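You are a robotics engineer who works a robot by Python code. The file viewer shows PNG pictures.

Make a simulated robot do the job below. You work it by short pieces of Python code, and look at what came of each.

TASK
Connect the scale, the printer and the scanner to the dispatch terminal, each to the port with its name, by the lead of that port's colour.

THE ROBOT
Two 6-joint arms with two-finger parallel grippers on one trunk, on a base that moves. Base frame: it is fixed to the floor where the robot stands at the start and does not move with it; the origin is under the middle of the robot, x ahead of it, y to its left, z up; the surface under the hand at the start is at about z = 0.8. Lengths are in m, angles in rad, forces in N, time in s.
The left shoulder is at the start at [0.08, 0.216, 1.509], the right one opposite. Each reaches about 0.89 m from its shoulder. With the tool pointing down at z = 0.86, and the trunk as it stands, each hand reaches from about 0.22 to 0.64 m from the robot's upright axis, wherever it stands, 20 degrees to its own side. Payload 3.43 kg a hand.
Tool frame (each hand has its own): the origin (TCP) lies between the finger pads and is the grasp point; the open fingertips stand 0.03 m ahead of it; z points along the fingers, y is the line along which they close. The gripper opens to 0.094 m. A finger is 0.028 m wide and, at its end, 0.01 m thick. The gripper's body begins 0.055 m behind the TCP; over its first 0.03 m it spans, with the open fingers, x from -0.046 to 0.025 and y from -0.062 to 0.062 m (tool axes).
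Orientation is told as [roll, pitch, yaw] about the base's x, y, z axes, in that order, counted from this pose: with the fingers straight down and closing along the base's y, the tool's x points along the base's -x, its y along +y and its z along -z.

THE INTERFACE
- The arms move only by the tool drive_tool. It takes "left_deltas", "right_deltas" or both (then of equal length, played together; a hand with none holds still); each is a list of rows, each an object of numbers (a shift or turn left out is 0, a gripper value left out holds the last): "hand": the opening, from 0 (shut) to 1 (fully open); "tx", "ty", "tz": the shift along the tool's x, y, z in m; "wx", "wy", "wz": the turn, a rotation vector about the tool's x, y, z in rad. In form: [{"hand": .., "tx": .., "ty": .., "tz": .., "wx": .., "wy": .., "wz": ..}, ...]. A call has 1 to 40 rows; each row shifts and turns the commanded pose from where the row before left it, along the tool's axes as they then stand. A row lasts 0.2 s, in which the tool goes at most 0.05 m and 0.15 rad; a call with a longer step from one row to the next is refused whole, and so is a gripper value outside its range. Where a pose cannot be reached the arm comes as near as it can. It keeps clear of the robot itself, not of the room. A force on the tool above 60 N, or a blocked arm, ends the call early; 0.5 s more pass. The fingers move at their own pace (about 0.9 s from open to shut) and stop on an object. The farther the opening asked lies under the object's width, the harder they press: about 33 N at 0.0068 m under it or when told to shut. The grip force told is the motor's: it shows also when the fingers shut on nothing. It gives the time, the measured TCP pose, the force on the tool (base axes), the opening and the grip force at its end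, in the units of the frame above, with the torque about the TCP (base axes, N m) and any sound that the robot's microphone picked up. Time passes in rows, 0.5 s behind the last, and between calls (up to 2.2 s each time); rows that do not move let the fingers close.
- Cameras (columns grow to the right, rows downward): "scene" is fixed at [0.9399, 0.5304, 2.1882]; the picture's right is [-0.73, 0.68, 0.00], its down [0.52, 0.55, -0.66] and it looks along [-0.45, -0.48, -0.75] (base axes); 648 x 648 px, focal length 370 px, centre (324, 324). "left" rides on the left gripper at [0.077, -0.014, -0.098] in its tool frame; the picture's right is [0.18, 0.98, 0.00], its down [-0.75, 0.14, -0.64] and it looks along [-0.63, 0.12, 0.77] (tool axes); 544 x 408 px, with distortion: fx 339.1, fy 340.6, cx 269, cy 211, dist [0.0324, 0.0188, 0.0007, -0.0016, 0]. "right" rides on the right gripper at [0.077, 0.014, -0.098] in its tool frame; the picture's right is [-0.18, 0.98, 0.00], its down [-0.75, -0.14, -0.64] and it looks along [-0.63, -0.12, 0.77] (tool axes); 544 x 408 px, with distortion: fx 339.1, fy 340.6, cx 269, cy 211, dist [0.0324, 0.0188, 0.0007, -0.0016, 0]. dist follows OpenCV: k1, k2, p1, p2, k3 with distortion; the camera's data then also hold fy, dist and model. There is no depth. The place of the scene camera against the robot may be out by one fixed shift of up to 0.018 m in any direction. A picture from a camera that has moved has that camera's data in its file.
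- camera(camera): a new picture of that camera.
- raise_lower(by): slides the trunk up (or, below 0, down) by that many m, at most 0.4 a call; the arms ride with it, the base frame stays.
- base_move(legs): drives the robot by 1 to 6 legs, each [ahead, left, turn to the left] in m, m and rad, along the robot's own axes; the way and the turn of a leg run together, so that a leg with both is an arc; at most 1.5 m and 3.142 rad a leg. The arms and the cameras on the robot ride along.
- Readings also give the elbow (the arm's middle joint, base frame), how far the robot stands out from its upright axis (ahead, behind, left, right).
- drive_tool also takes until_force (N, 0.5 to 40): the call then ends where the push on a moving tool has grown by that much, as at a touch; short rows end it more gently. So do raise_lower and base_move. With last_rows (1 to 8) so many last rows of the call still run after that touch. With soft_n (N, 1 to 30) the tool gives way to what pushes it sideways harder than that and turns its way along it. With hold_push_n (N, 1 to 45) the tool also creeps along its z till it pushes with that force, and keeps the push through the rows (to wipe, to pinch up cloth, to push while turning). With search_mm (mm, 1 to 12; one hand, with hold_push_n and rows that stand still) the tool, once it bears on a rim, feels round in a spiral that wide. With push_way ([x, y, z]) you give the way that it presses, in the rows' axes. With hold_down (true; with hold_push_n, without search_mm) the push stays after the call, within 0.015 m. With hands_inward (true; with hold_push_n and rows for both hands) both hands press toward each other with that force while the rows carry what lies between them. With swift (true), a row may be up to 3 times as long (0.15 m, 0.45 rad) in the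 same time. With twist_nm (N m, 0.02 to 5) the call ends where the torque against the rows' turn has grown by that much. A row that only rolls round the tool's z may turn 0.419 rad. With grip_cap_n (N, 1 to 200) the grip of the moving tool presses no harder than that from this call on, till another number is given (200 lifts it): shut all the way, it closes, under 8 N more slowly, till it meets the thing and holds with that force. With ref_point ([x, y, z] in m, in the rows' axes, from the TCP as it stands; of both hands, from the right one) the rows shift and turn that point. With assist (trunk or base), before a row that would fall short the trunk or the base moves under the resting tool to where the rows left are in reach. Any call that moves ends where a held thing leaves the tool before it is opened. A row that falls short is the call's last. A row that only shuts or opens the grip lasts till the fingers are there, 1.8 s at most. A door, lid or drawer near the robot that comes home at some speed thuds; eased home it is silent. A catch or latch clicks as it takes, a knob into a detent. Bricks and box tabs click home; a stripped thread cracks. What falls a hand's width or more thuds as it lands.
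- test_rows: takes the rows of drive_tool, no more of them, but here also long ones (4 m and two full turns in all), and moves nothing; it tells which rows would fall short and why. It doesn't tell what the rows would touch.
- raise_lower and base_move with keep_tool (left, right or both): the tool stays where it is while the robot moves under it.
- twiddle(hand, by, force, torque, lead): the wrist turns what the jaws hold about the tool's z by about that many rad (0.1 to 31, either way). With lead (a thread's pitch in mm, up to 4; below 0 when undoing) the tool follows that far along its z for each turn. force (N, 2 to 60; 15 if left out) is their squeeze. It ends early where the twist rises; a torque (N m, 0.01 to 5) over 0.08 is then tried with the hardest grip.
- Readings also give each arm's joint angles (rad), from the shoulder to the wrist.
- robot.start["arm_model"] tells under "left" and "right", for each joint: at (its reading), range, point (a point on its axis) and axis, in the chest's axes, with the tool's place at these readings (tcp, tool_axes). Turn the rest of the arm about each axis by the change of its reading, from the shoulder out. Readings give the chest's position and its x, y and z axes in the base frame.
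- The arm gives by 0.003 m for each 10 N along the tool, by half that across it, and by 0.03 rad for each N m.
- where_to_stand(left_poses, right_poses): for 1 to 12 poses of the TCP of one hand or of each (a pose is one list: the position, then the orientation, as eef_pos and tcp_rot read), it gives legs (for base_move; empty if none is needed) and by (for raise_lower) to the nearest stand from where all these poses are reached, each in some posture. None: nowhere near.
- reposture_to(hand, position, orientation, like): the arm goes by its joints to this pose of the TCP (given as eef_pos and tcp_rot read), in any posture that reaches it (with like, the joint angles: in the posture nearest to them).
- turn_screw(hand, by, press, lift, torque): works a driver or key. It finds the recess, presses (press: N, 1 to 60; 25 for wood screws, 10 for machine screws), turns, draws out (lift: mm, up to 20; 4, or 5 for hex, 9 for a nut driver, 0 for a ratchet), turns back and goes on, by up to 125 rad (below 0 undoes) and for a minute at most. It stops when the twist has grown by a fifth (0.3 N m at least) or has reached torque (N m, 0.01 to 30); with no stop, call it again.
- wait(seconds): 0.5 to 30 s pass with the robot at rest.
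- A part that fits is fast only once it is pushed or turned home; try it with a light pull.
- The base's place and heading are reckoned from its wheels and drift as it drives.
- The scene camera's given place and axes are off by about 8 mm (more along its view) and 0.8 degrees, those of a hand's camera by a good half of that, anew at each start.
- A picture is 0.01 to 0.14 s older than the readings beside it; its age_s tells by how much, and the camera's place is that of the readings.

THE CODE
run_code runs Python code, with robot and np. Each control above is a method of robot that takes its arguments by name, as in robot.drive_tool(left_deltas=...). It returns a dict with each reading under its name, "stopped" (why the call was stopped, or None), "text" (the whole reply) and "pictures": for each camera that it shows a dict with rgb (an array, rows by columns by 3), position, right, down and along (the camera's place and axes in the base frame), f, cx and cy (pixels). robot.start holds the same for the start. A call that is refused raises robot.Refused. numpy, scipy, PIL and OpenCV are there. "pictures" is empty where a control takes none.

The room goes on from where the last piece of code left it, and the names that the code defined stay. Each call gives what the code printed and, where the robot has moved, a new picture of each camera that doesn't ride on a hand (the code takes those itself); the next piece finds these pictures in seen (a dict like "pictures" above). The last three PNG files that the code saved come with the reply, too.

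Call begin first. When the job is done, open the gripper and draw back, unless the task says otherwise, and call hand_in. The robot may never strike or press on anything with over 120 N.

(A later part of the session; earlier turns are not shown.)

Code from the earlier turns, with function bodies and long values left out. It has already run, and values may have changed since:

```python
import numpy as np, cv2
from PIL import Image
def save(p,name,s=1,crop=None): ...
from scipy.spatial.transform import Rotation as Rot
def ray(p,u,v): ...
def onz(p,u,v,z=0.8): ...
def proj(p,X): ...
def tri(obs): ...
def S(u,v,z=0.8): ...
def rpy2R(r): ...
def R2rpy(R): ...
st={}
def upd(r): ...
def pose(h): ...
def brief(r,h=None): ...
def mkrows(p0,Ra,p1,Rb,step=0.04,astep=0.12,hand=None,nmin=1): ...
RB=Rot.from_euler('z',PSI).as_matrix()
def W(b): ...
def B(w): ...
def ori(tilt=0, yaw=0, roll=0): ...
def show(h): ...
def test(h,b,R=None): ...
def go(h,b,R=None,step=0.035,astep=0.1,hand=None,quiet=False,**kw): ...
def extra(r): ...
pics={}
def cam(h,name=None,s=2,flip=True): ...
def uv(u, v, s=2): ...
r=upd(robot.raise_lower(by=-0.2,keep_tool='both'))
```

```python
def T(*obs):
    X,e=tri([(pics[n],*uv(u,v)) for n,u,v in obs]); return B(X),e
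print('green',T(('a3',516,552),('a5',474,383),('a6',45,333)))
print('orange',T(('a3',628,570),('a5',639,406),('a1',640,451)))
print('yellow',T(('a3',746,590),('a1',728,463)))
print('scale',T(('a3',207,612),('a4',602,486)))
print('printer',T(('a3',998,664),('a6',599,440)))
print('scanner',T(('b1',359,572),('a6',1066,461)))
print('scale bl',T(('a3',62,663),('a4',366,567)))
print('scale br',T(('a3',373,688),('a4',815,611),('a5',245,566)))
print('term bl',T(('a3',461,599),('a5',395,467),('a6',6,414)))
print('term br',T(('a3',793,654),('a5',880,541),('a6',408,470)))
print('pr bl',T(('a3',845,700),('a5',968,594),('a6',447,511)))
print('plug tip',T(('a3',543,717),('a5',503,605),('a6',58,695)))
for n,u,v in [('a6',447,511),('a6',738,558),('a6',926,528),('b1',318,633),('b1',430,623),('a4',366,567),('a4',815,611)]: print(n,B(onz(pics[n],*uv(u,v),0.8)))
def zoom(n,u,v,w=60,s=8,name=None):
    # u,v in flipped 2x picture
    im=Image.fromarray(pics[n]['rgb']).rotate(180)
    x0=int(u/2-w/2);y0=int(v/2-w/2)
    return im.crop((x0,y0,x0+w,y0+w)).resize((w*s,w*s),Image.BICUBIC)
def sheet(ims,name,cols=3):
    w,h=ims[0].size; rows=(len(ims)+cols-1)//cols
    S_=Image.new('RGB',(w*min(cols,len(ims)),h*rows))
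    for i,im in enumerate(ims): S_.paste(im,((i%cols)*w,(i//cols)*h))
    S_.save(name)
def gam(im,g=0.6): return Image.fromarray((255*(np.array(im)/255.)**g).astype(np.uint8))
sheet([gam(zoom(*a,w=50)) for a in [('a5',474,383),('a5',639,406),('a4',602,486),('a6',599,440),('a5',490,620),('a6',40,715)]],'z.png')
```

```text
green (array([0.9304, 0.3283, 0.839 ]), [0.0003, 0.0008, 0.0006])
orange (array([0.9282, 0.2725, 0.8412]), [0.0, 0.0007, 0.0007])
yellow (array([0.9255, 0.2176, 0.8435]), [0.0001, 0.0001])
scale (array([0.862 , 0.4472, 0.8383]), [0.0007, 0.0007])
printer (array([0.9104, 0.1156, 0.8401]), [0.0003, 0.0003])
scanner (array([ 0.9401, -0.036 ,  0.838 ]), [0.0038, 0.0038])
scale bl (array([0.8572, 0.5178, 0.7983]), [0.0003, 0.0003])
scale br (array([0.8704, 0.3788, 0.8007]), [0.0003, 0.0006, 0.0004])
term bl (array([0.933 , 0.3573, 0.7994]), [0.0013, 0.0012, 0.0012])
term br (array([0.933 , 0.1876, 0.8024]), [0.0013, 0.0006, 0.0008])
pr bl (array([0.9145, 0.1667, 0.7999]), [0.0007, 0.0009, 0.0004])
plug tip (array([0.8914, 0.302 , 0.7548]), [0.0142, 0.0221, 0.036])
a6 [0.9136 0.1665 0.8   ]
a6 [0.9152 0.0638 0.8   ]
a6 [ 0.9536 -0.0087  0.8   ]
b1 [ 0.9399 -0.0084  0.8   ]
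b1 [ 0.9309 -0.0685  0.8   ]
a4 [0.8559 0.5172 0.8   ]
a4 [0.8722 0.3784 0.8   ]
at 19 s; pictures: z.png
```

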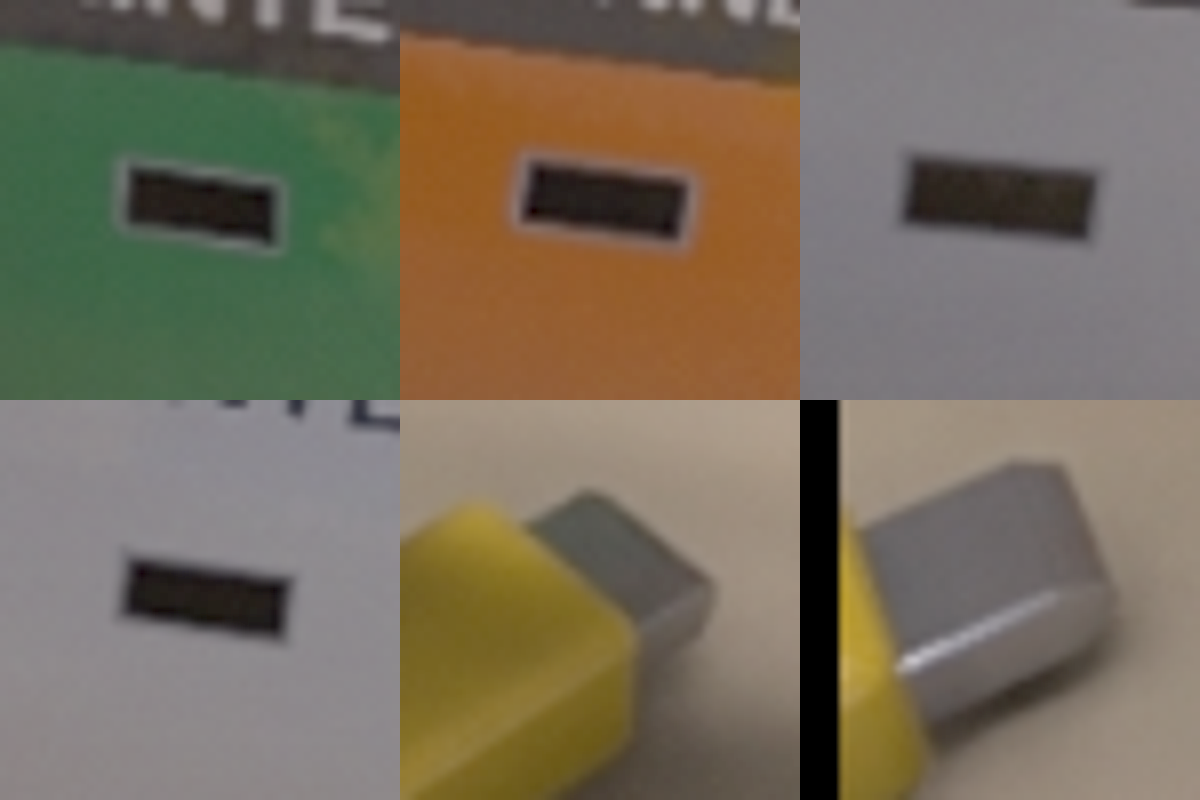

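```python
views=[([0.82,0.22,0.89],ori(35,0,0)),([0.80,0.18,0.92],ori(25,25,0)),([0.80,0.26,0.90],ori(15,0,0)),([0.79,0.36,0.92],ori(25,-30,0)),([0.78,0.34,0.90],ori(38,10,0)),([0.78,0.30,0.95],ori(35,20,25)),([0.78,0.28,0.95],ori(35,-20,-25))]
for i,(b,R) in enumerate(views):
    t=test('left',b,R)
    if 'every' not in t: print(i,t); continue
    go('left',b,R); robot.wait(seconds=0.5); upd(robot.wait(seconds=0.5)); cam('left','c%d'%i)
ims=[Image.fromarray(pics['c%d'%i]['rgb']).rotate(180) for i in range(7) if 'c%d'%i in pics]
import os
for i in range(7):
    if os.path.exists('c%d.png'%i): os.remove('c%d.png'%i)
sheet(ims,'z.png')
```

```text
left bench [0.8195 0.2232 0.8913] rpyB [  0.2 -34.8  -0. ] F [-1.5 -0.4 -0.4] op 0.0939 gf 0.0 elbowB [0.42  0.342 0.969] q [-0.403, 0.346, 0.0, 1.621, -0.236, -1.407, 0.384] stopped None
  >> left joints allow a turn about the tool's z of: [3.316, -2.618]
left bench [0.7978 0.1774 0.9193] rpyB [ -0.2 -25.4  24.8] F [ 0.3 -0.3  0. ] op 0.0939 gf 0.0 elbowB [0.458 0.298 1.004] q [-0.534, 0.52, 0.0, 1.489, -0.363, -1.731, 0.864] stopped None
  >> left joints allow a turn about the tool's z of: [3.84, -2.094]
left bench [0.8012 0.2586 0.8997] rpyB [  0.1 -15.1   0.1] F [ 0.2 -1.  -1.4] op 0.0939 gf 0.0 elbowB [0.462 0.352 0.991] q [-0.298, 0.457, 0.0, 1.573, -0.08, -1.778, 0.283] stopped None
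  >> left joints allow a turn about the tool's z of: [3.142, -2.618]
left bench [0.7903 0.3611 0.9208] rpyB [ -0.2 -24.8 -30.2] F [ 0.  -0.1  0.3] op 0.0939 gf 0.2 elbowB [0.429 0.405 0.97 ] q [0.0, 0.33, 0.0, 1.805, 0.216, -1.751, -0.442] stopped None
  >> left joints allow a turn about the tool's z of: [2.443, -3.316]
left bench [0.7796 0.3383 0.9   ] rpyB [ -0.1 -38.3  10.5] F [ 0.2 -0.7 -0.2] op 0.0939 gf 0.0 elbowB [0.365 0.387 0.945] q [-0.229, 0.15, 0.0, 1.902, -0.253, -1.431, 0.37] stopped None
  >> left joints allow a turn about the tool's z of: [3.316, -2.618]
left bench [0.7802 0.3001 0.9514] rpyB [ 16.6 -31.1 -10.1] F [ 0.4 -0.   0.3] op 0.0939 gf 0.1 elbowB [0.408 0.357 0.962] q [-0.353, 0.297, 0.0, 1.899, -0.382, -1.698, 0.119] stopped None
  >> left joints allow a turn about the tool's z of: [2.967, -2.793]
left bench [0.7796 0.2819 0.9475] rpyB [-16.2 -31.5   9.6] F [0.9 0.1 0.4] op 0.0939 gf 0.0 elbowB [0.395 0.381 0.96 ] q [-0.213, 0.25, 0.0, 1.958, 0.068, -1.602, 0.332] stopped None
  >> left joints allow a turn about the tool's z of: [3.316, -2.618]
at 36 s; pictures: scene, z.png
```

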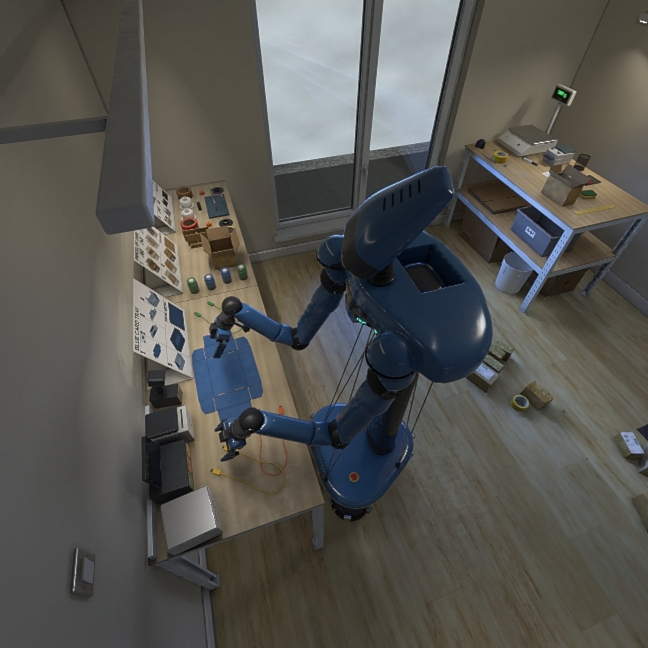

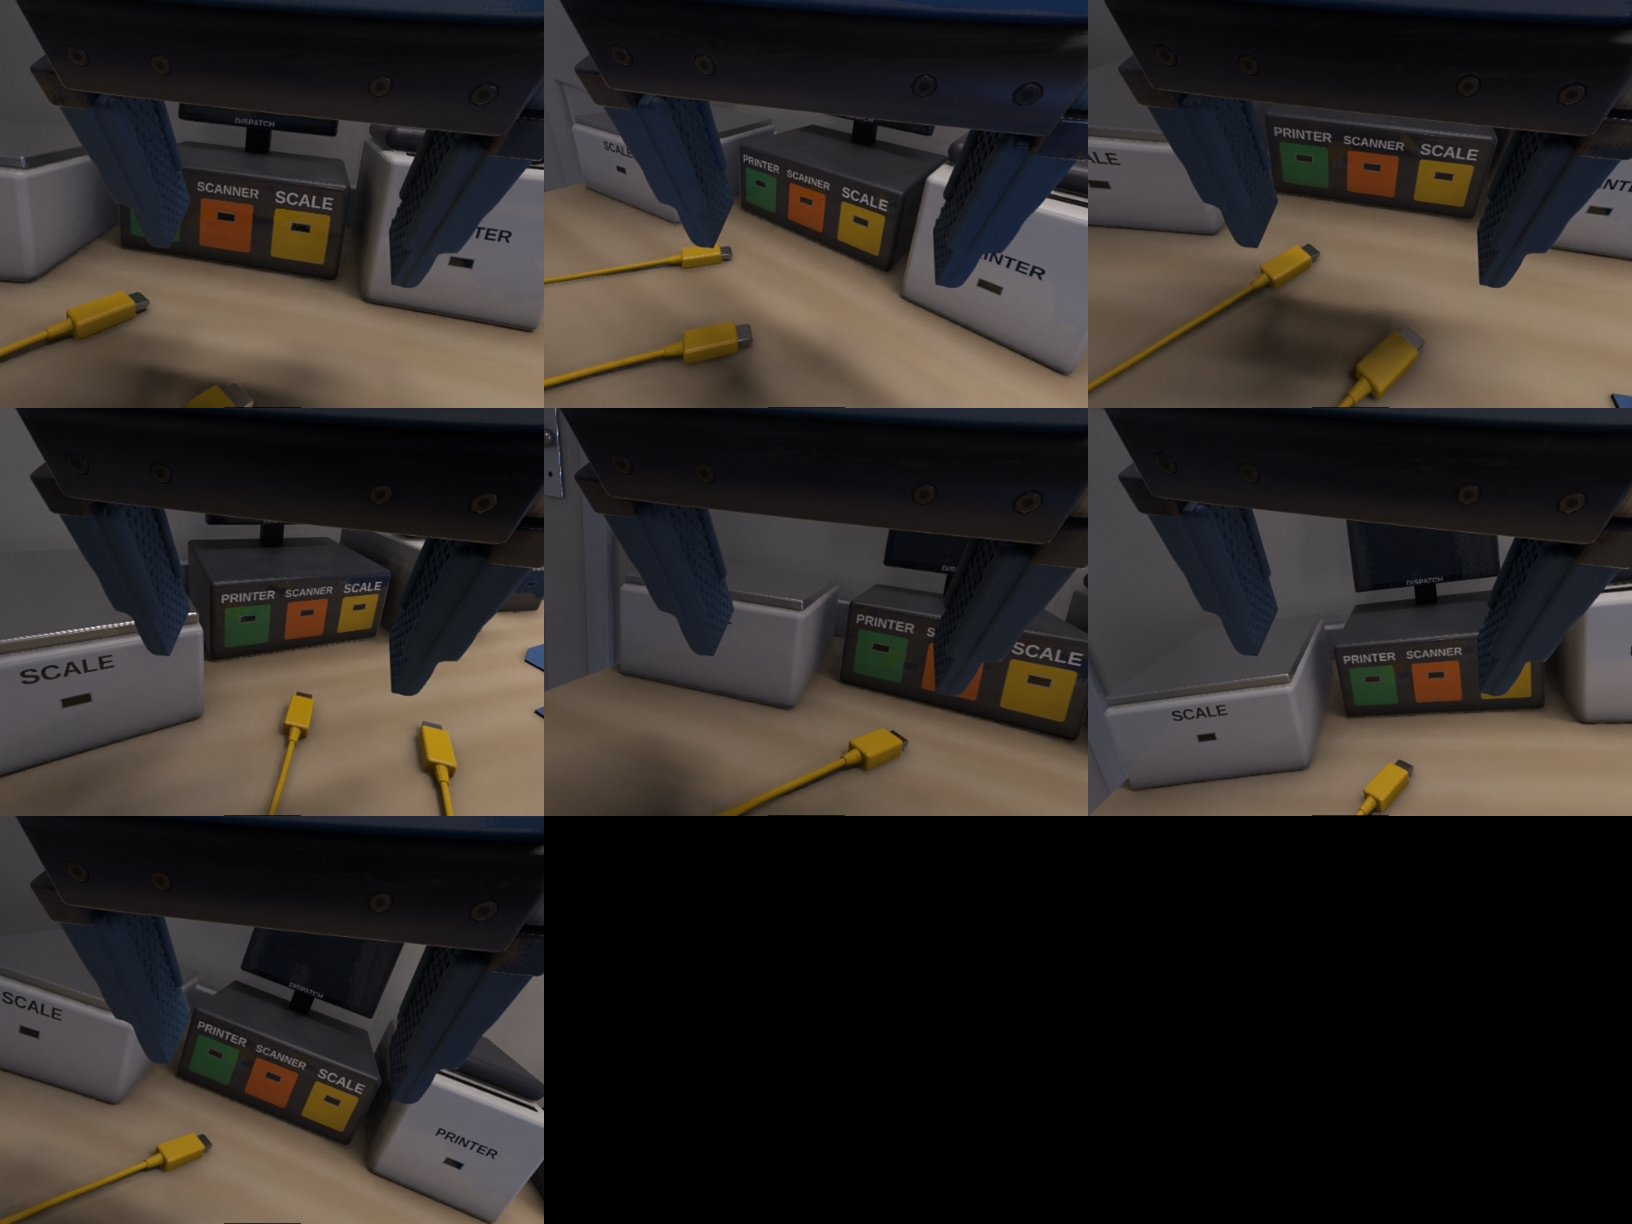

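```python
from scipy.optimize import least_squares
from scipy import ndimage as ndi
PORT=dict(green=[0.9304,0.3283,0.839],orange=[0.9282,0.2725,0.84],yellow=[0.9265,0.2176,0.841],scale=[0.862,0.4472,0.8383],printer=[0.9104,0.1156,0.8401])
def blob(p,X,rad=None):
    c=proj(p,W(X))[0]; dist=np.linalg.norm(W(X)-p['position']); s=339/dist
    w=int(s*0.016)+3; h=int(s*0.011)+3
    x0,y0=int(round(c[0])),int(round(c[1]))
    if x0<8 or y0<8 or x0>535 or y0>400: return None
    xa,ya=max(0,x0-w),max(0,y0-h)
    g=p['rgb'][ya:y0+h+1,xa:x0+w+1].astype(float).max(2)
    bg=np.percentile(g,60); lo=np.percentile(g,2)
    if bg-lo<20: return None
    lab,n=ndi.label(g<(bg+lo)/2)
    best=None
    for i in range(1,n+1):
        m=lab==i
        if m[0].any() or m[-1].any() or m[:,0].any() or m[:,-1].any(): continue
        a=m.sum()/s**2*1e6
        if a<25 or a>220: continue
        m2=ndi.binary_dilation(m,iterations=1)
        wt=np.clip((bg-g)/(bg-lo),0,1)*m2
        cy,cx=ndi.center_of_mass(wt); d=np.hypot(cx+xa-c[0],cy+ya-c[1])
        if best is None or d<best[0]: best=(d,cx+xa,cy+ya,a)
    if best is None or best[0]>s*0.007+2: return None
    return best[1:3]
def camtool(p):
    P,R=p['tcp']; return R.T@(p['position']-P),R.T@np.stack([p['right'],p['down'],p['along']],1)
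for n in ['a3','a4','c0','c5']: print(camtool(pics[n])[0],camtool(pics[n])[1].ravel())
def corr(p,d):
    q=dict(p); Rc=np.stack([p['right'],p['down'],p['along']],1)
    q['position']=p['position']+Rc@d[:3]; Rn=Rc@Rot.from_rotvec(d[3:6]).as_matrix()
    q['right'],q['down'],q['along']=Rn.T
    return q
names=['a3','a4','a5','a6']+['c%d'%i for i in range(7)]
obsL=[]
for n in names:
    for k,X in PORT.items():
        b=blob(pics[n],X)
        if b: obsL.append((n,k,np.array(b)))
print(len(obsL))
keys=list(PORT)
def res(x):
    out=[]
    for n,k,o in obsL:
        i=keys.index(k); out+=list(proj(corr(pics[n],x[:6]),W(x[6+3*i:9+3*i]))[0]-o)
    return np.array(out+list(x[:3]/0.004*0.5)+list(x[3:6]/0.008*0.5))
x0=np.concatenate([np.zeros(6)]+[PORT[k] for k in keys])
s=least_squares(res,x0,loss='soft_l1',x_scale=0.001)
print(s.x[:6]); 
for i,k in enumerate(keys): print(k,s.x[6+3*i:9+3*i])
rr=res(s.x)[:-6].reshape(-1,2)
for (n,k,o),e in zip(obsL,rr): print(n,k,e.round(2))
print(np.sqrt(np.diag(np.linalg.inv(s.jac.T@s.jac)))*0.6)
```

```text
[ 0.0773 -0.0143 -0.095 ] [ 0.1842 -0.7532 -0.6315  0.9828  0.1413  0.1182  0.0002 -0.6425  0.7663]
[ 0.0777 -0.0149 -0.0988] [ 0.184  -0.7548 -0.6295  0.9829  0.1387  0.1208 -0.0039 -0.641   0.7675]
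[ 0.0788 -0.0148 -0.0953] [ 0.1857 -0.7538 -0.6304  0.9827  0.1429  0.1187  0.0007 -0.6414  0.7672]
[ 0.0777 -0.0153 -0.0965] [ 0.187  -0.7529 -0.6311  0.9824  0.1426  0.1208 -0.001  -0.6426  0.7663]
36
[ 0.0043 -0.0011 -0.0052 -0.0006 -0.0002  0.0082]
green [0.9254 0.3322 0.8407]
orange [0.9263 0.2765 0.8398]
yellow [0.9255 0.2205 0.8403]
scale [0.8556 0.451  0.8411]
printer [0.9047 0.1191 0.8405]
a3 green [0.12 0.77]
a3 orange [0.09 0.88]
a3 yellow [-0.04  0.8 ]
a3 scale [0.69 0.72]
a3 printer [-0.53  0.57]
a4 scale [-0.66  0.94]
a5 green [-0.05  0.21]
a5 orange [-0.37 -0.19]
a6 green [0.21 0.02]
a6 printer [-0.24 -0.48]
c0 orange [0.86 2.25]
c0 yellow [0.85 2.61]
c0 printer [0.29 2.56]
c1 green [-0.9  -0.03]
c1 orange [-1.35 -0.45]
c1 yellow [-0.83 -0.33]
c1 scale [-1.5  -0.06]
c1 printer [ 0.09 -0.09]
c2 green [ 0.25 -0.19]
c2 orange [ 0.22 -0.34]
c2 yellow [ 0.1  -0.27]
c2 printer [ 0.1  -0.38]
c3 green [-0.51 -0.02]
c3 orange [-0.32  0.13]
c3 yellow [-1.08  0.38]
c3 scale [-0.11 -0.8 ]
c4 green [ 0.23 -0.09]
c4 yellow [ 0.31 -0.88]
c5 green [0.06 0.08]
c5 orange [ 0.11 -0.21]
c5 scale [0.4 0.2]
c6 green [ 0.23 -0.67]
c6 orange [ 0.42 -0.76]
c6 yellow [ 0.23 -0.67]
c6 scale [ 0.39 -1.17]
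c6 printer [ 0.29 -0.67]
[0.0009 0.0009 0.0005 0.0022 0.0024 0.0014 0.0007 0.0006 0.0008 0.0009
 0.0006 0.0009 0.0009 0.0006 0.0009 0.0007 0.0006 0.0009 0.0007 0.0006
 0.0009]
at 36 s; pictures: none, as the robot has not moved
```

```python
for i in range(4):
    r=upd(robot.wait(seconds=0.5)); c=robot.camera(camera='left'); p=c['pictures']['left']; p['tcp']=pose('left')
    print(r['left_eef_pos'],r['left_tcp_rot'],r['left_joint angles'],p['position'],p['along'],camtool(p)[0],r['chest position'])
print(c.keys())
ct=np.array([camtool(pics[n])[0] for n in names]); print(ct)
Rm=Rot.from_matrix([camtool(pics[n])[1] for n in names]); Rmean=Rm.mean(); print((Rmean.inv()*Rm).as_rotvec())
def fromtcp(p):
    q=dict(p);P,R=p['tcp']; q['position']=P+R@ct.mean(0); q['right'],q['down'],q['along']=(R@Rmean.as_matrix()).T; return q
def res2(x):
    out=[]
    for n,k,o in obsL:
        i=keys.index(k); out+=list(proj(corr(fromtcp(pics[n]),x[:6]),W(x[6+3*i:9+3*i]))[0]-o)
    return np.array(out+list(x[:3]/0.004*0.5)+list(x[3:6]/0.008*0.5))
s2=least_squares(res2,x0,loss='soft_l1',x_scale=0.001)
print(s2.x[:6],np.std(res2(s2.x)[:-6]),np.std(res(s.x)[:-6]))
```

```text
[0.8253, -0.0773, 0.9476] [-0.28, -0.549, -0.274] [-0.213, 0.25, 0.0, 1.958, 0.066, -1.6, 0.33] [ 0.7163 -0.0336  0.9921] [ 0.8783 -0.3486 -0.3272] [ 0.0764 -0.0152 -0.0985] [0.2591, 0.0917, 1.2991]
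[0.8253, -0.0773, 0.9476] [-0.28, -0.549, -0.274] [-0.213, 0.25, 0.0, 1.958, 0.066, -1.6, 0.33] [ 0.7163 -0.0336  0.9921] [ 0.8783 -0.3486 -0.3273] [ 0.0764 -0.0152 -0.0985] [0.2591, 0.0917, 1.2991]
[0.8253, -0.0773, 0.9476] [-0.28, -0.549, -0.274] [-0.213, 0.25, 0.0, 1.958, 0.066, -1.6, 0.33] [ 0.7163 -0.0336  0.9921] [ 0.8783 -0.3486 -0.3273] [ 0.0764 -0.0152 -0.0985] [0.2591, 0.0917, 1.2991]
[0.8253, -0.0773, 0.9476] [-0.28, -0.549, -0.274] [-0.213, 0.25, 0.0, 1.958, 0.066, -1.6, 0.33] [ 0.7163 -0.0336  0.9921] [ 0.8783 -0.3486 -0.3272] [ 0.0764 -0.0152 -0.0985] [0.2591, 0.0917, 1.2991]
dict_keys(['stopped', 'text', 'taken', 'pictures'])
[[ 0.0773 -0.0143 -0.095 ]
 [ 0.0777 -0.0149 -0.0988]
 [ 0.0779 -0.0133 -0.097 ]
 [ 0.0767 -0.0124 -0.0977]
 [ 0.0788 -0.0148 -0.0953]
 [ 0.0784 -0.0128 -0.0976]
 [ 0.078  -0.0139 -0.0982]
 [ 0.0777 -0.0138 -0.0967]
 [ 0.0767 -0.0127 -0.0971]
 [ 0.0777 -0.0153 -0.0965]
 [ 0.0764 -0.0152 -0.0984]]
[[-0.001  -0.0005 -0.0003]
 [ 0.0009  0.0025  0.0025]
 [ 0.0002 -0.0003  0.0012]
 [-0.0007  0.0009  0.0008]
 [ 0.0004  0.0002 -0.0018]
 [ 0.     -0.002  -0.0017]
 [-0.0009  0.0001  0.0014]
 [ 0.0004  0.0014  0.001 ]
 [ 0.0021 -0.0044 -0.0021]
 [-0.001   0.0022 -0.0017]
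 [-0.0003 -0.      0.0007]]
[ 0.0025 -0.0036 -0.0065 -0.0047 -0.0012  0.0043] 0.6205068802297724 0.7378019644811027
at 38 s; pictures: scene
```

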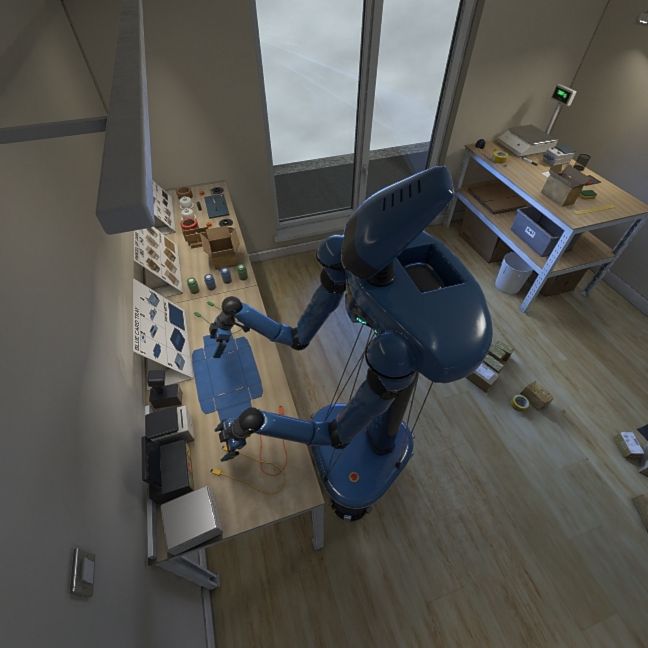

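```python
NOM={}
def nomcam(h):
    sg=-1 if h=='left' else 1
    return np.array([0.077,0.014*sg,-0.098])
NOM['left']=(ct.mean(0),Rmean.as_matrix())
go('left',[0.72,0.50,0.93],ori(35))
views=[([0.83,0.0,0.89],ori(30,0,0)),([0.84,0.10,0.89],ori(35,0,0)),([0.80,0.10,0.92],ori(25,25,0)),([0.80,0.18,0.90],ori(15,0,0)),([0.80,0.18,0.92],ori(25,-25,0)),([0.84,0.25,0.88],ori(35,0,0)),([0.78,0.16,0.95],ori(35,20,25)),([0.78,0.14,0.95],ori(35,-20,-25)),([0.85,-0.03,0.875],ori(35,0,0))]
for i,(b,R) in enumerate(views):
    t=test('right',b,R)
    if 'every' not in t: print(i,t); continue
    go('right',b,R); upd(robot.wait(seconds=0.7)); pics['d%d'%i]=cam('right')
ims=[Image.fromarray(pics['d%d'%i]['rgb']).rotate(180) for i in range(9) if 'd%d'%i in pics]
sheet(ims,'z.png')
```

```text
left bench [0.7198 0.4998 0.93  ] rpyB [ -0.3 -34.7  -0.1] F [ 0.8 -0.3 -0.3] op 0.0939 gf 0.0 elbowB [0.333 0.426 0.939] q [0.284, 0.068, 0.0, 2.136, 0.162, -1.618, -0.223] stopped None
  >> left joints allow a turn about the tool's z of: [2.793, -3.142]
right bench [0.828  0.0018 0.8893] rpyB [ -0.3 -29.6   0.3] F [ 0.9  0.1 -1.2] op 0.094 gf 0.1 elbowB [ 0.421 -0.014  0.967] q [-0.063, 0.325, 0.0, 1.681, -0.03, -1.487, 0.047] stopped None
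  >> right joints allow a turn about the tool's z of: [2.967, -2.967]
right bench [0.8402 0.0982 0.8904] rpyB [  0.2 -34.9  -0.2] F [-0.1  0.4  0.2] op 0.094 gf 0.0 elbowB [0.424 0.019 0.97 ] q [-0.272, 0.347, 0.0, 1.616, -0.152, -1.374, 0.251] stopped None
  >> right joints allow a turn about the tool's z of: [2.618, -3.142]
right bench [0.8001 0.1017 0.919 ] rpyB [  0.1 -25.1  25.4] F [ 0.7 -0.2  0.4] op 0.094 gf 0.0 elbowB [0.435 0.007 0.974] q [-0.197, 0.368, 0.0, 1.738, 0.108, -1.681, -0.218] stopped None
  >> right joints allow a turn about the tool's z of: [3.142, -2.793]
right bench [0.8006 0.1779 0.9008] rpyB [ -0.2 -14.8   0.3] F [-0.5 -0.9 -0.3] op 0.094 gf 0.2 elbowB [0.469 0.059 1.002] q [-0.41, 0.518, 0.0, 1.473, -0.106, -1.754, 0.367] stopped None
  >> right joints allow a turn about the tool's z of: [2.618, -3.316]
right bench [0.7999 0.181  0.9212] rpyB [  0.2 -24.9 -25.5] F [-0.1 -0.5 -0.2] op 0.094 gf 0.1 elbowB [0.451 0.075 1.001] q [-0.499, 0.503, 0.0, 1.524, -0.349, -1.74, 0.826] stopped None
  >> right joints allow a turn about the tool's z of: [2.094, -3.84]
right bench [0.8413 0.2498 0.877 ] rpyB [  0.1 -35.   -0.1] F [0.7 0.1 0.3] op 0.094 gf 0.0 elbowB [0.452 0.084 1.003] q [-0.552, 0.511, 0.0, 1.314, -0.312, -1.3, 0.548] stopped None
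  >> right joints allow a turn about the tool's z of: [2.443, -3.491]
right bench [0.7798 0.1626 0.9514] rpyB [ 16.2 -31.2  -9.4] F [ 0.  -0.3  0.3] op 0.094 gf 0.0 elbowB [0.407 0.027 0.966] q [-0.36, 0.304, 0.0, 1.89, -0.002, -1.588, 0.436] stopped None
  >> right joints allow a turn about the tool's z of: [2.443, -3.316]
right bench [0.7774 0.1392 0.9508] rpyB [-16.7 -31.6   9.6] F [-1.  -0.  -0.1] op 0.094 gf 0.1 elbowB [0.414 0.05  0.974] q [-0.483, 0.349, 0.0, 1.813, -0.443, -1.702, 0.229] stopped None
  >> right joints allow a turn about the tool's z of: [2.793, -3.142]
right bench [ 0.8492 -0.0317  0.875 ] rpyB [ -0.1 -35.   -0.2] F [-0.  -1.1  0.1] op 0.094 gf 0.0 elbowB [ 0.42  -0.025  0.966] q [0.007, 0.318, 0.0, 1.609, 0.005, -1.316, -0.012] stopped None
  >> right joints allow a turn about the tool's z of: [2.967, -2.967]
at 59 s; pictures: scene, z.png
```

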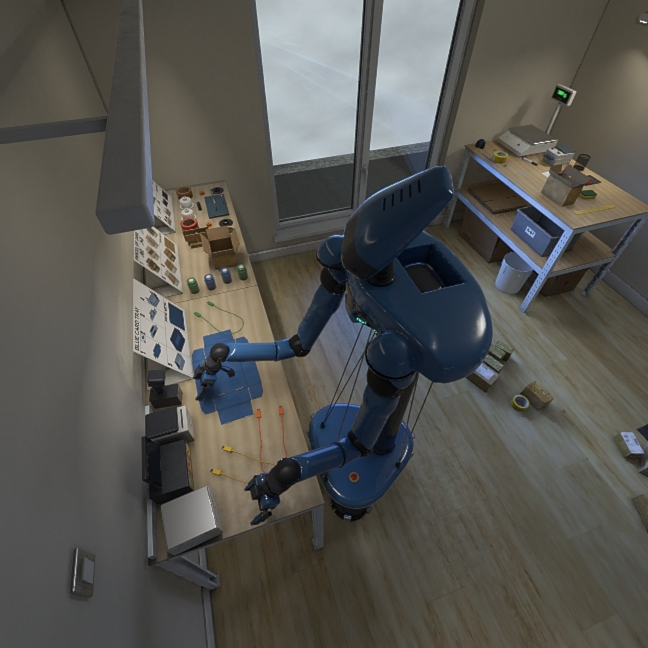

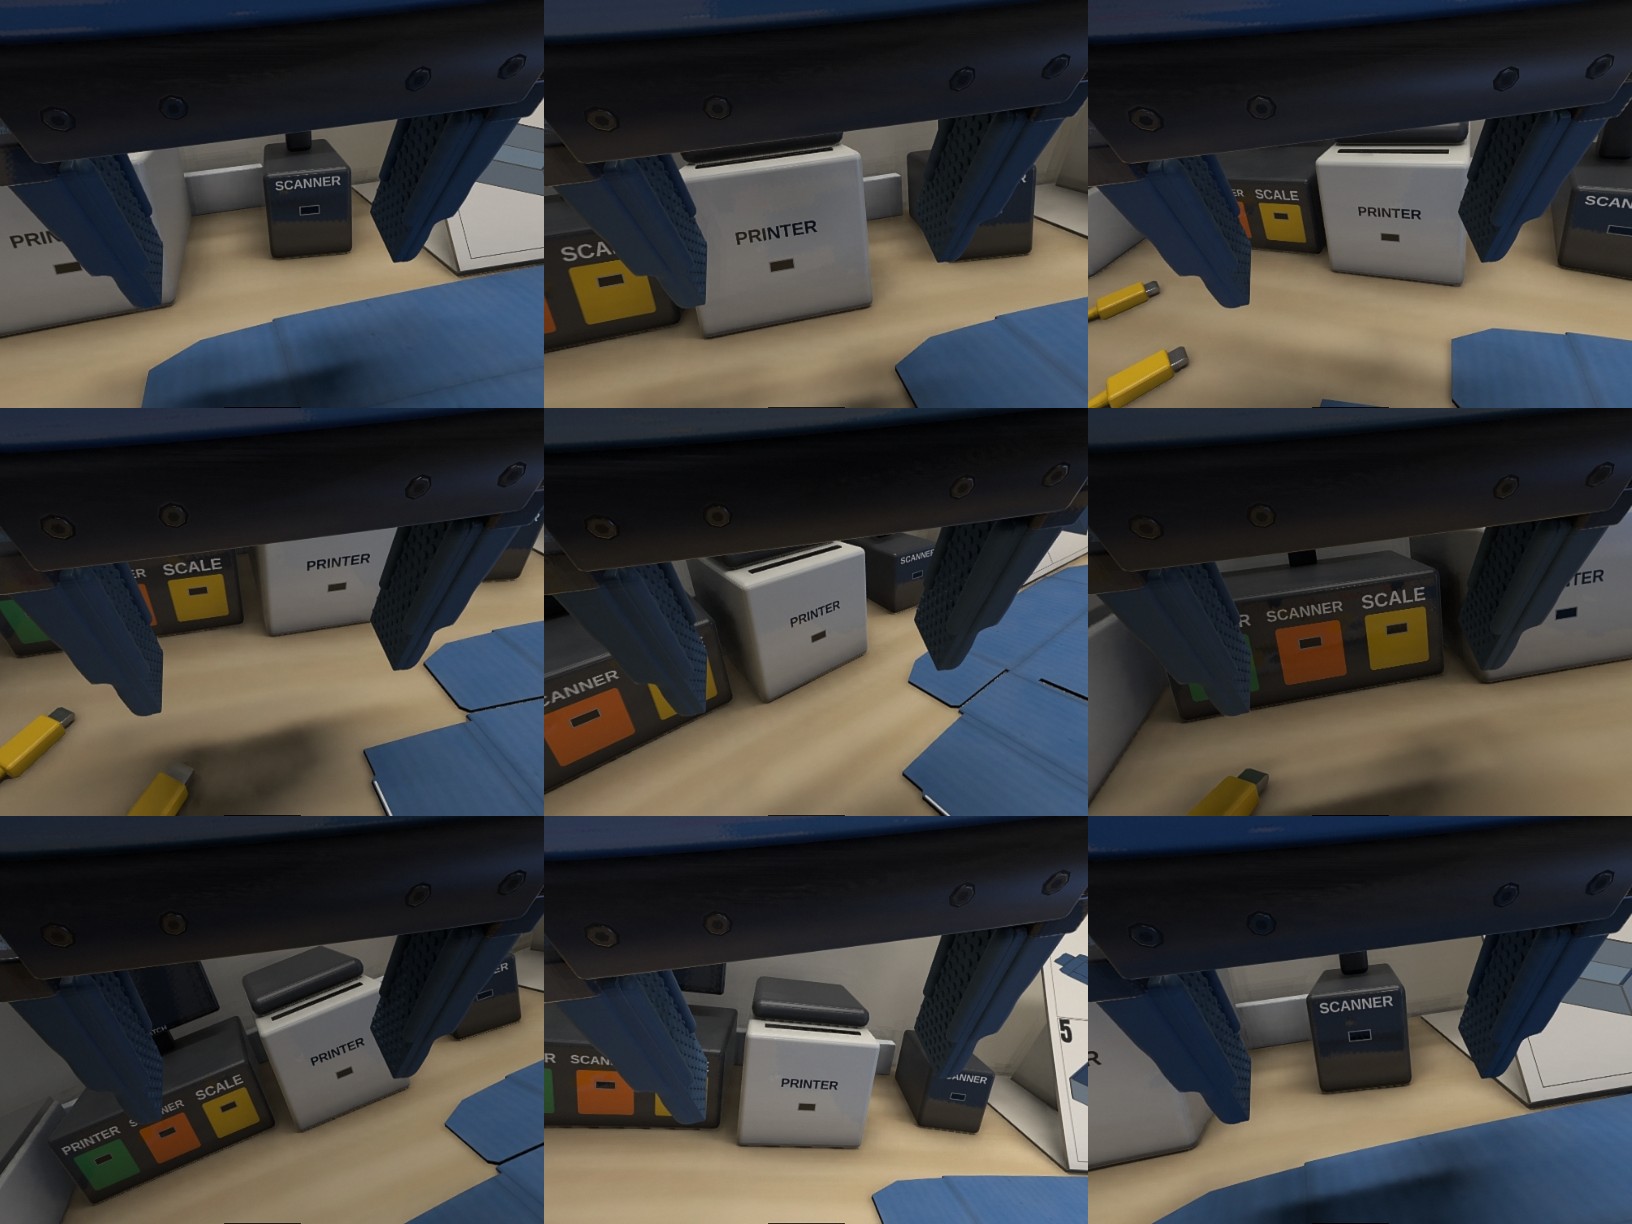

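```python
namesR=['b1']+['d%d'%i for i in range(9)]
ctR=np.array([camtool(pics[n])[0] for n in namesR]); RmR=Rot.from_matrix([camtool(pics[n])[1] for n in namesR]).mean()
print(ctR.mean(0),ctR.std(0),RmR.as_matrix().T)
NOM['right']=(np.array([0.077,0.014,-0.098]),RmR.as_matrix()); NOM['left']=(np.array([0.077,-0.014,-0.098]),Rmean.as_matrix())
for n in names: pics[n]['h']='left'
for n in namesR: pics[n]['h']='right'
def fused(p):
    t,Rc=NOM[p['h']]; P,R=p['tcp']
    R2=np.stack([p['right'],p['down'],p['along']],1)@Rc.T
    Rf=Rot.from_matrix([R,R2]).mean().as_matrix()
    P2=p['position']-Rf@t
    return (P+P2)/2,Rf
def camat(p,P,R,d):
    t,Rc=NOM[p['h']]; q=dict(p); q['position']=P+R@(t+d[:3]); q['right'],q['down'],q['along']=(R@Rc@Rot.from_rotvec(d[3:6]).as_matrix()).T; return q
def rim(p,u,v,w):
    x0,y0=int(round(u)),int(round(v)); h=int(w*0.75)
    g=p['rgb'][y0-h:y0+h+1,x0-w:x0+w+1].astype(float).min(2)
    bg=np.median(g); hi=np.percentile(g,98)
    m=ndi.binary_fill_holes(ndi.binary_closing(g>(bg+hi)/2-0.1*(hi-bg),iterations=1)); lab,n=ndi.label(m)
    i=1+np.argmax(ndi.sum(m,lab,range(1,n+1))); cy,cx=ndi.center_of_mass(lab==i)
    return np.array([cx+x0-w,cy+y0-h]),(lab==i).sum()
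for i,k in enumerate(keys): PORT[k]=list((s.x[6+3*i:9+3*i]+np.array(PORT[k]))/2)
obsR=[]
for n in namesR:
    for k in keys:
        b=blob(pics[n],PORT[k])
        if b: obsR.append((n,k,np.array(b)))
for n,u,v,w in [('d0',309,210,15),('d4',917-544,574-408,10),('d7',958-544,1097-816,12),('d8',1359-1088,1035-816,17),('b1',359/2,572/2,12)]:
    c,a=rim(pics[n],543-u,407-v,w); print(n,543-c[0],407-c[1],a,u,v); obsR.append((n,'scanner',c))
PORT['scanner']=[0.94,-0.036,0.84]; keys=list(PORT)
def bundle(obs,CAL,PORT,fitcal=True,sp=0.0006,sr=0.0012):
    vn=sorted(set(o[0] for o in obs)); ks=[k for k in PORT if any(o[1]==k for o in obs)]
    F={n:fused(pics[n]) for n in vn}
    def res(x):
        out=[];cal={'left':x[:6],'right':x[6:12]};off=12+3*len(ks);cams={}
        for j,n in enumerate(vn):
            e=x[off+6*j:off+6*j+6];P,R=F[n]
            cams[n]=camat(pics[n],P+e[:3],Rot.from_rotvec(e[3:]).as_matrix()@R,cal[pics[n]['h']])
        for n,k,o in obs:
            i=ks.index(k); out+=list((proj(cams[n],W(x[12+3*i:15+3*i]))[0]-o)/0.3)
        e=x[off:].reshape(-1,6); out+=list((e[:,:3]/sp).ravel())+list((e[:,3:]/sr).ravel())
        for h in cal:
            if fitcal: out+=list(cal[h][:3]/0.004)+list(cal[h][3:]/0.007)
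            else: out+=list((cal[h]-CAL[h])/1e-5)
        return np.array(out)
    x0=np.concatenate([CAL['left'],CAL['right']]+[PORT[k] for k in ks]+[np.zeros(6*len(vn))])
    s=least_squares(res,x0,loss='soft_l1',x_scale=0.001,max_nfev=30)
    sd=np.sqrt(np.diag(np.linalg.inv(s.jac.T@s.jac)))
    r=res(s.x)[:2*len(obs)].reshape(-1,2)*0.3
    print('rms px',r.std(),'big',[(o[0],o[1],e.round(1)) for o,e in zip(obs,r) if np.abs(e).max()>0.8])
    e=s.x[12+3*len(ks):].reshape(-1,6); print('pose corr sd',e.std(0))
    print('cal sd',sd[:12])
    P={k:s.x[12+3*i:15+3*i] for i,k in enumerate(ks)}
    for i,k in enumerate(ks): print(k,P[k],sd[12+3*i:15+3*i])
    return {'left':s.x[:6],'right':s.x[6:12]},P
CAL,P_=bundle(obsL+obsR,{'left':np.zeros(6),'right':np.zeros(6)},PORT)
print(CAL)
```

```text
[ 0.0774  0.0146 -0.0979] [0.0007 0.0006 0.0008] [[-0.1842  0.9829  0.0004]
 [-0.7541 -0.141  -0.6414]
 [-0.6304 -0.1184  0.7672]]
d0 308.97938144329896 209.70103092783506 194 309 210
d4 373.0 167.5612244897959 98 373 166
d7 413.4424778761062 280.3185840707964 113 414 281
d8 271.404 219.084 250 271 219
b1 179.17525773195877 285.4536082474227 97 179.5 286.0
rms px 0.07394011426913188 big []
pose corr sd [0.0002 0.0002 0.0004 0.0003 0.0002 0.0001]
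cal sd [0.0011 0.001  0.0011 0.0024 0.0025 0.002  0.0012 0.001  0.0011 0.0034
 0.0026 0.0019]
green [0.9256 0.3302 0.8393] [0.0008 0.0009 0.0011]
orange [0.9256 0.2743 0.8392] [0.0008 0.0009 0.0011]
yellow [0.9256 0.2182 0.8393] [0.0008 0.0008 0.0011]
scale [0.8556 0.4495 0.8394] [0.001  0.0009 0.0013]
printer [0.9053 0.1162 0.8395] [0.0008 0.0008 0.0012]
scanner [ 0.937  -0.0371  0.8395] [0.0012 0.0009 0.0012]
{'left': array([ 0.0067,  0.0014, -0.0025, -0.0028, -0.0012,  0.0057]), 'right': array([-0.0016,  0.    , -0.0002, -0.003 ,  0.002 ,  0.0024])}
at 59 s; pictures: none, as the robot has not moved
```

```python
PORT={k:np.array(v) for k,v in P_.items()}
def cp(n):
    p=pics[n] if isinstance(n,str) else n
    P,R=fused(p); return camat(p,P,R,CAL[p['h']])
def cam(h,name=None,s=2,keep=True):
    p=robot.camera(camera=h)['pictures'][h]; p['tcp']=pose(h); p['h']=h
    if name:
        pics[name]=p
        if keep:
            im=Image.fromarray(p['rgb']).rotate(180); gam(im.resize((im.width*s,im.height*s),Image.LANCZOS),0.8).save(name+'.png')
    return p
def T(*obs):
    X,e=tri([(cp(n),*uv(u,v)) for n,u,v in obs]); return B(X),e
def Z(n,u,v,z=0.8): return B(onz(cp(n),*uv(u,v),z))
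from PIL import ImageDraw
def rect(n,c,e1,e2,half=(0.04,0.04),res=0.0002,grid=0.01,g=0.7):
    # picture right = e1, picture up = e2 (bench)
    p=cp(n); nx=int(2*half[0]/res); ny=int(2*half[1]/res)
    a=(np.arange(nx)-nx/2+0.5)*res; b=-(np.arange(ny)-ny/2+0.5)*res
    A,Bb=np.meshgrid(a,b); X=np.array(c)+A[...,None]*np.array(e1)+Bb[...,None]*np.array(e2)
    m=proj(p,X.reshape(-1,3)@RB.T).reshape(ny,nx,2).astype(np.float32)
    im=gam(Image.fromarray(cv2.remap(p['rgb'],m[...,0],m[...,1],cv2.INTER_CUBIC)),g)
    if grid:
        d=ImageDraw.Draw(im)
        for i in range(-20,21):
            for j in range(-20,21):
                x=nx/2+i*grid/res; y=ny/2+j*grid/res
                k=6 if i==0 and j==0 else 2
                d.line([x-k,y,x+k,y],fill=(255,0,0)); d.line([x,y-k,x,y+k],fill=(255,0,0))
    return im
def top(n,c,yaw=0,**k):
    a=np.radians(yaw); return rect(n,c,[np.sin(a),-np.cos(a),0],[np.cos(a),np.sin(a),0],**k)
def front(n,c,yaw=0,**k):
    a=np.radians(yaw); return rect(n,c,[np.sin(a),-np.cos(a),0],[0,0,1],**k)
def yawof(a,b): d=a-b; return np.degrees(np.arctan2(-d[0],d[1]))
print('scale',yawof(Z('a4',380,569),Z('a4',800,610)),yawof(Z('a3',75,664),Z('a3',360,688)))
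print('printer',yawof(Z('a6',455,513),Z('a6',728,557)),yawof(Z('d1',2*(712-544),2*337),Z('d1',2*(866-544),2*307)))
print('scanner',yawof(Z('d8',2*(1324-1088),2*(1093-816)),Z('d8',2*(1406-1088),2*(1086-816))),yawof(Z('d0',2*274,2*259),Z('d0',2*348,2*255)))
print('table',T(('a3',62,663),('a4',366,567)),T(('a3',373,688),('a4',815,611),('a5',245,566)))
print('plugs',Z('a5',432,645,0.81),Z('c2',2*(1388-1088),2*360,0.81))
Y2=Z('a5',432,645,0.81);Y1=Z('c2',2*(1388-1088),2*360,0.81)
sheet([top(n,Y2) for n in ['a5','c3','c0']]+[top(n,Y1) for n in ['c2','c3','c1']],'z.png')
```

```text
scale 6.326861568601325 5.564632674066453
printer 0.3505531552804134 -0.02820078032701174
scanner -10.012109334876182 -11.490388471663547
table (array([0.8496, 0.5189, 0.801 ]), [0.0006, 0.0006]) (array([0.8643, 0.3808, 0.8009]), [0.0006, 0.0002, 0.0004])
plugs [0.8396 0.3161 0.81  ] [0.7889 0.2429 0.81  ]
at 59 s; pictures: z.png
```

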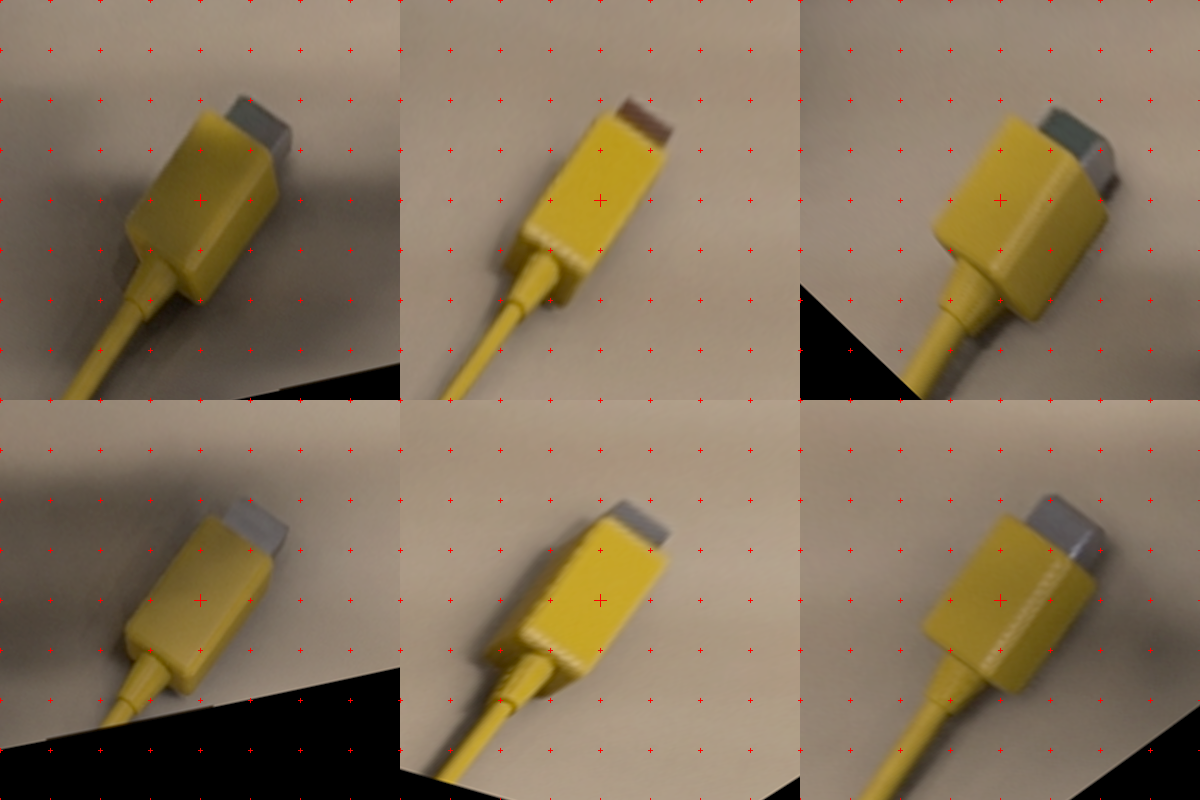

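```python
go('left',[0.78,0.37,0.92],ori(35),hand=0.4)
b=[0.76,0.15,0.93];R=ori(40,75)
print(test('right',[0.76,0.05,0.93],ori(40,40)))
go('right',[0.76,0.05,0.93],ori(40,40))
t=test('right',b,R);print(t)
if 'every' in t: go('right',b,R)
upd(robot.wait(seconds=0.5)); cam('right','e1'); cam('left','e2');
```

```text
left bench [0.7799 0.3705 0.9209] rpyB [  0.2 -35.1   0.2] F [-0.1 -0.4 -0.1] op 0.0374 gf 0.0 elbowB [0.376 0.397 0.952] q [-0.094, 0.176, 0.0, 1.963, -0.063, -1.531, 0.087] stopped None
  >> left joints allow a turn about the tool's z of: [2.967, -2.793]
every row is in reach
right bench [0.7588 0.0499 0.9302] rpyB [ -0.1 -40.   40.1] F [-0.8  0.2 -0.9] op 0.094 gf 0.0 elbowB [ 0.372 -0.027  0.951] q [0.026, 0.169, 0.0, 1.963, 0.445, -1.576, -0.604] stopped None
  >> right joints allow a turn about the tool's z of: [3.491, -2.269]
every row is in reach
right bench [0.7609 0.1476 0.9291] rpyB [ -0.2 -39.8  75.3] F [-0.1 -0.3  1.1] op 0.094 gf 0.1 elbowB [ 0.43  -0.009  0.969] q [-0.105, 0.347, 0.0, 1.712, 0.651, -1.731, -0.997] stopped None
  >> right joints allow a turn about the tool's z of: [4.014, -1.92]
at 65 s; pictures: scene, e1.png, e2.png
```

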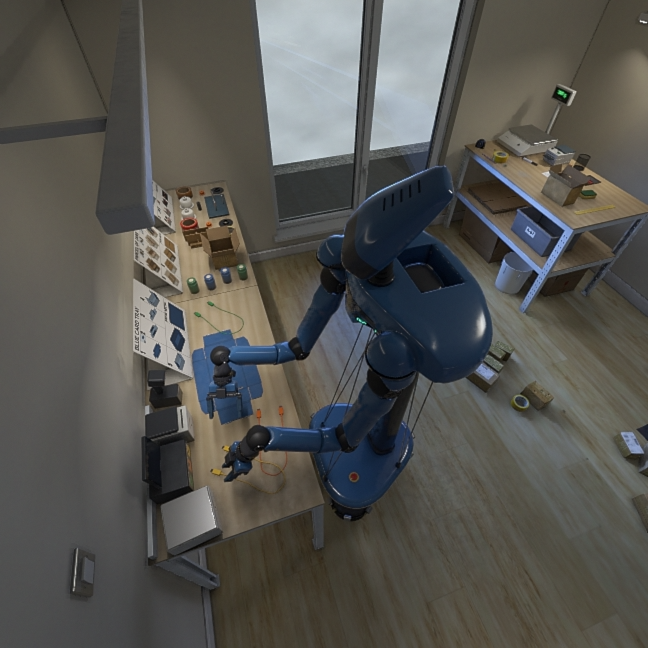

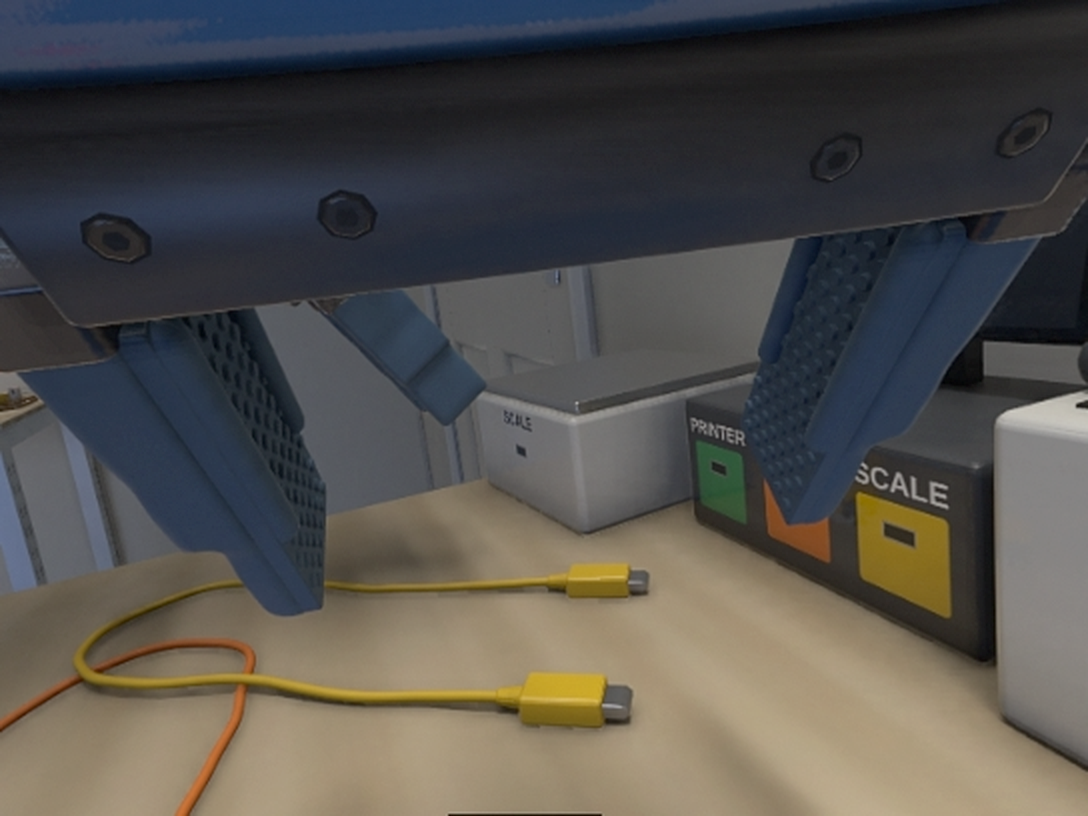

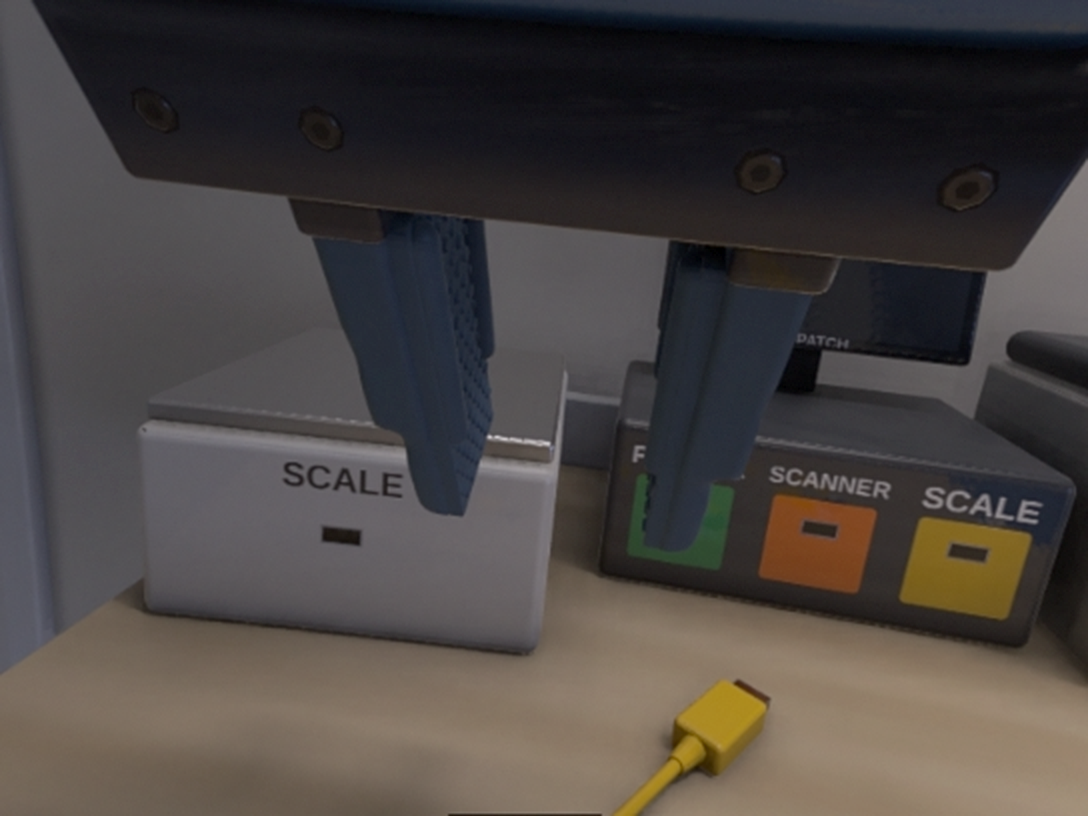

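```python
b=[0.74,0.15,0.97];R=ori(55,78)
t=test('right',b,R);print(t)
if 'every' in t: go('right',b,R)
upd(robot.wait(seconds=0.5)); cam('right','e3')
P,R=fused(pics['e2']); Rb=RB.T@R
c=B(P)+Rb@np.array([0,-0.0187-0.008,0])
a=rect('e1',c+Rb@np.array([0,0,0.01]),-Rb[:,0],-Rb[:,2],half=(0.04,0.04),res=0.00012)
b_=rect('e3',B(P)+np.array([-0.06,-0.01,0.04]),[1,0,0],[0,0,1],half=(0.1,0.1),res=0.0003,grid=0.02)
sheet([a,b_],'z.png')
# plug side
a=np.radians(-37); ax=np.array([np.cos(a),np.sin(a),0]); sd=np.array([np.sin(a),-np.cos(a),0])
sheet([rect('e1',Y1+sd*0.008-[0,0,0.005],ax,[0,0,1],half=(0.035,0.015),res=0.00008,grid=0.005),rect('e1',Y1+sd*0.006-[0,0,0.005],ax,[0,0,1],half=(0.035,0.015),res=0.00008,grid=0.005)],'z2.png',cols=1)
```

```text
every row is in reach
right bench [0.7413 0.1506 0.9707] rpyB [  0.2 -55.2  77.4] F [-0.1 -0.3 -0.4] op 0.094 gf 0.1 elbowB [ 0.413 -0.018  0.963] q [-0.03, 0.288, 0.0, 1.803, 0.932, -1.688, -1.012] stopped None
  >> right joints allow a turn about the tool's z of: [4.014, -1.92]
at 67 s; pictures: scene, e3.png, z.png, z2.png
```

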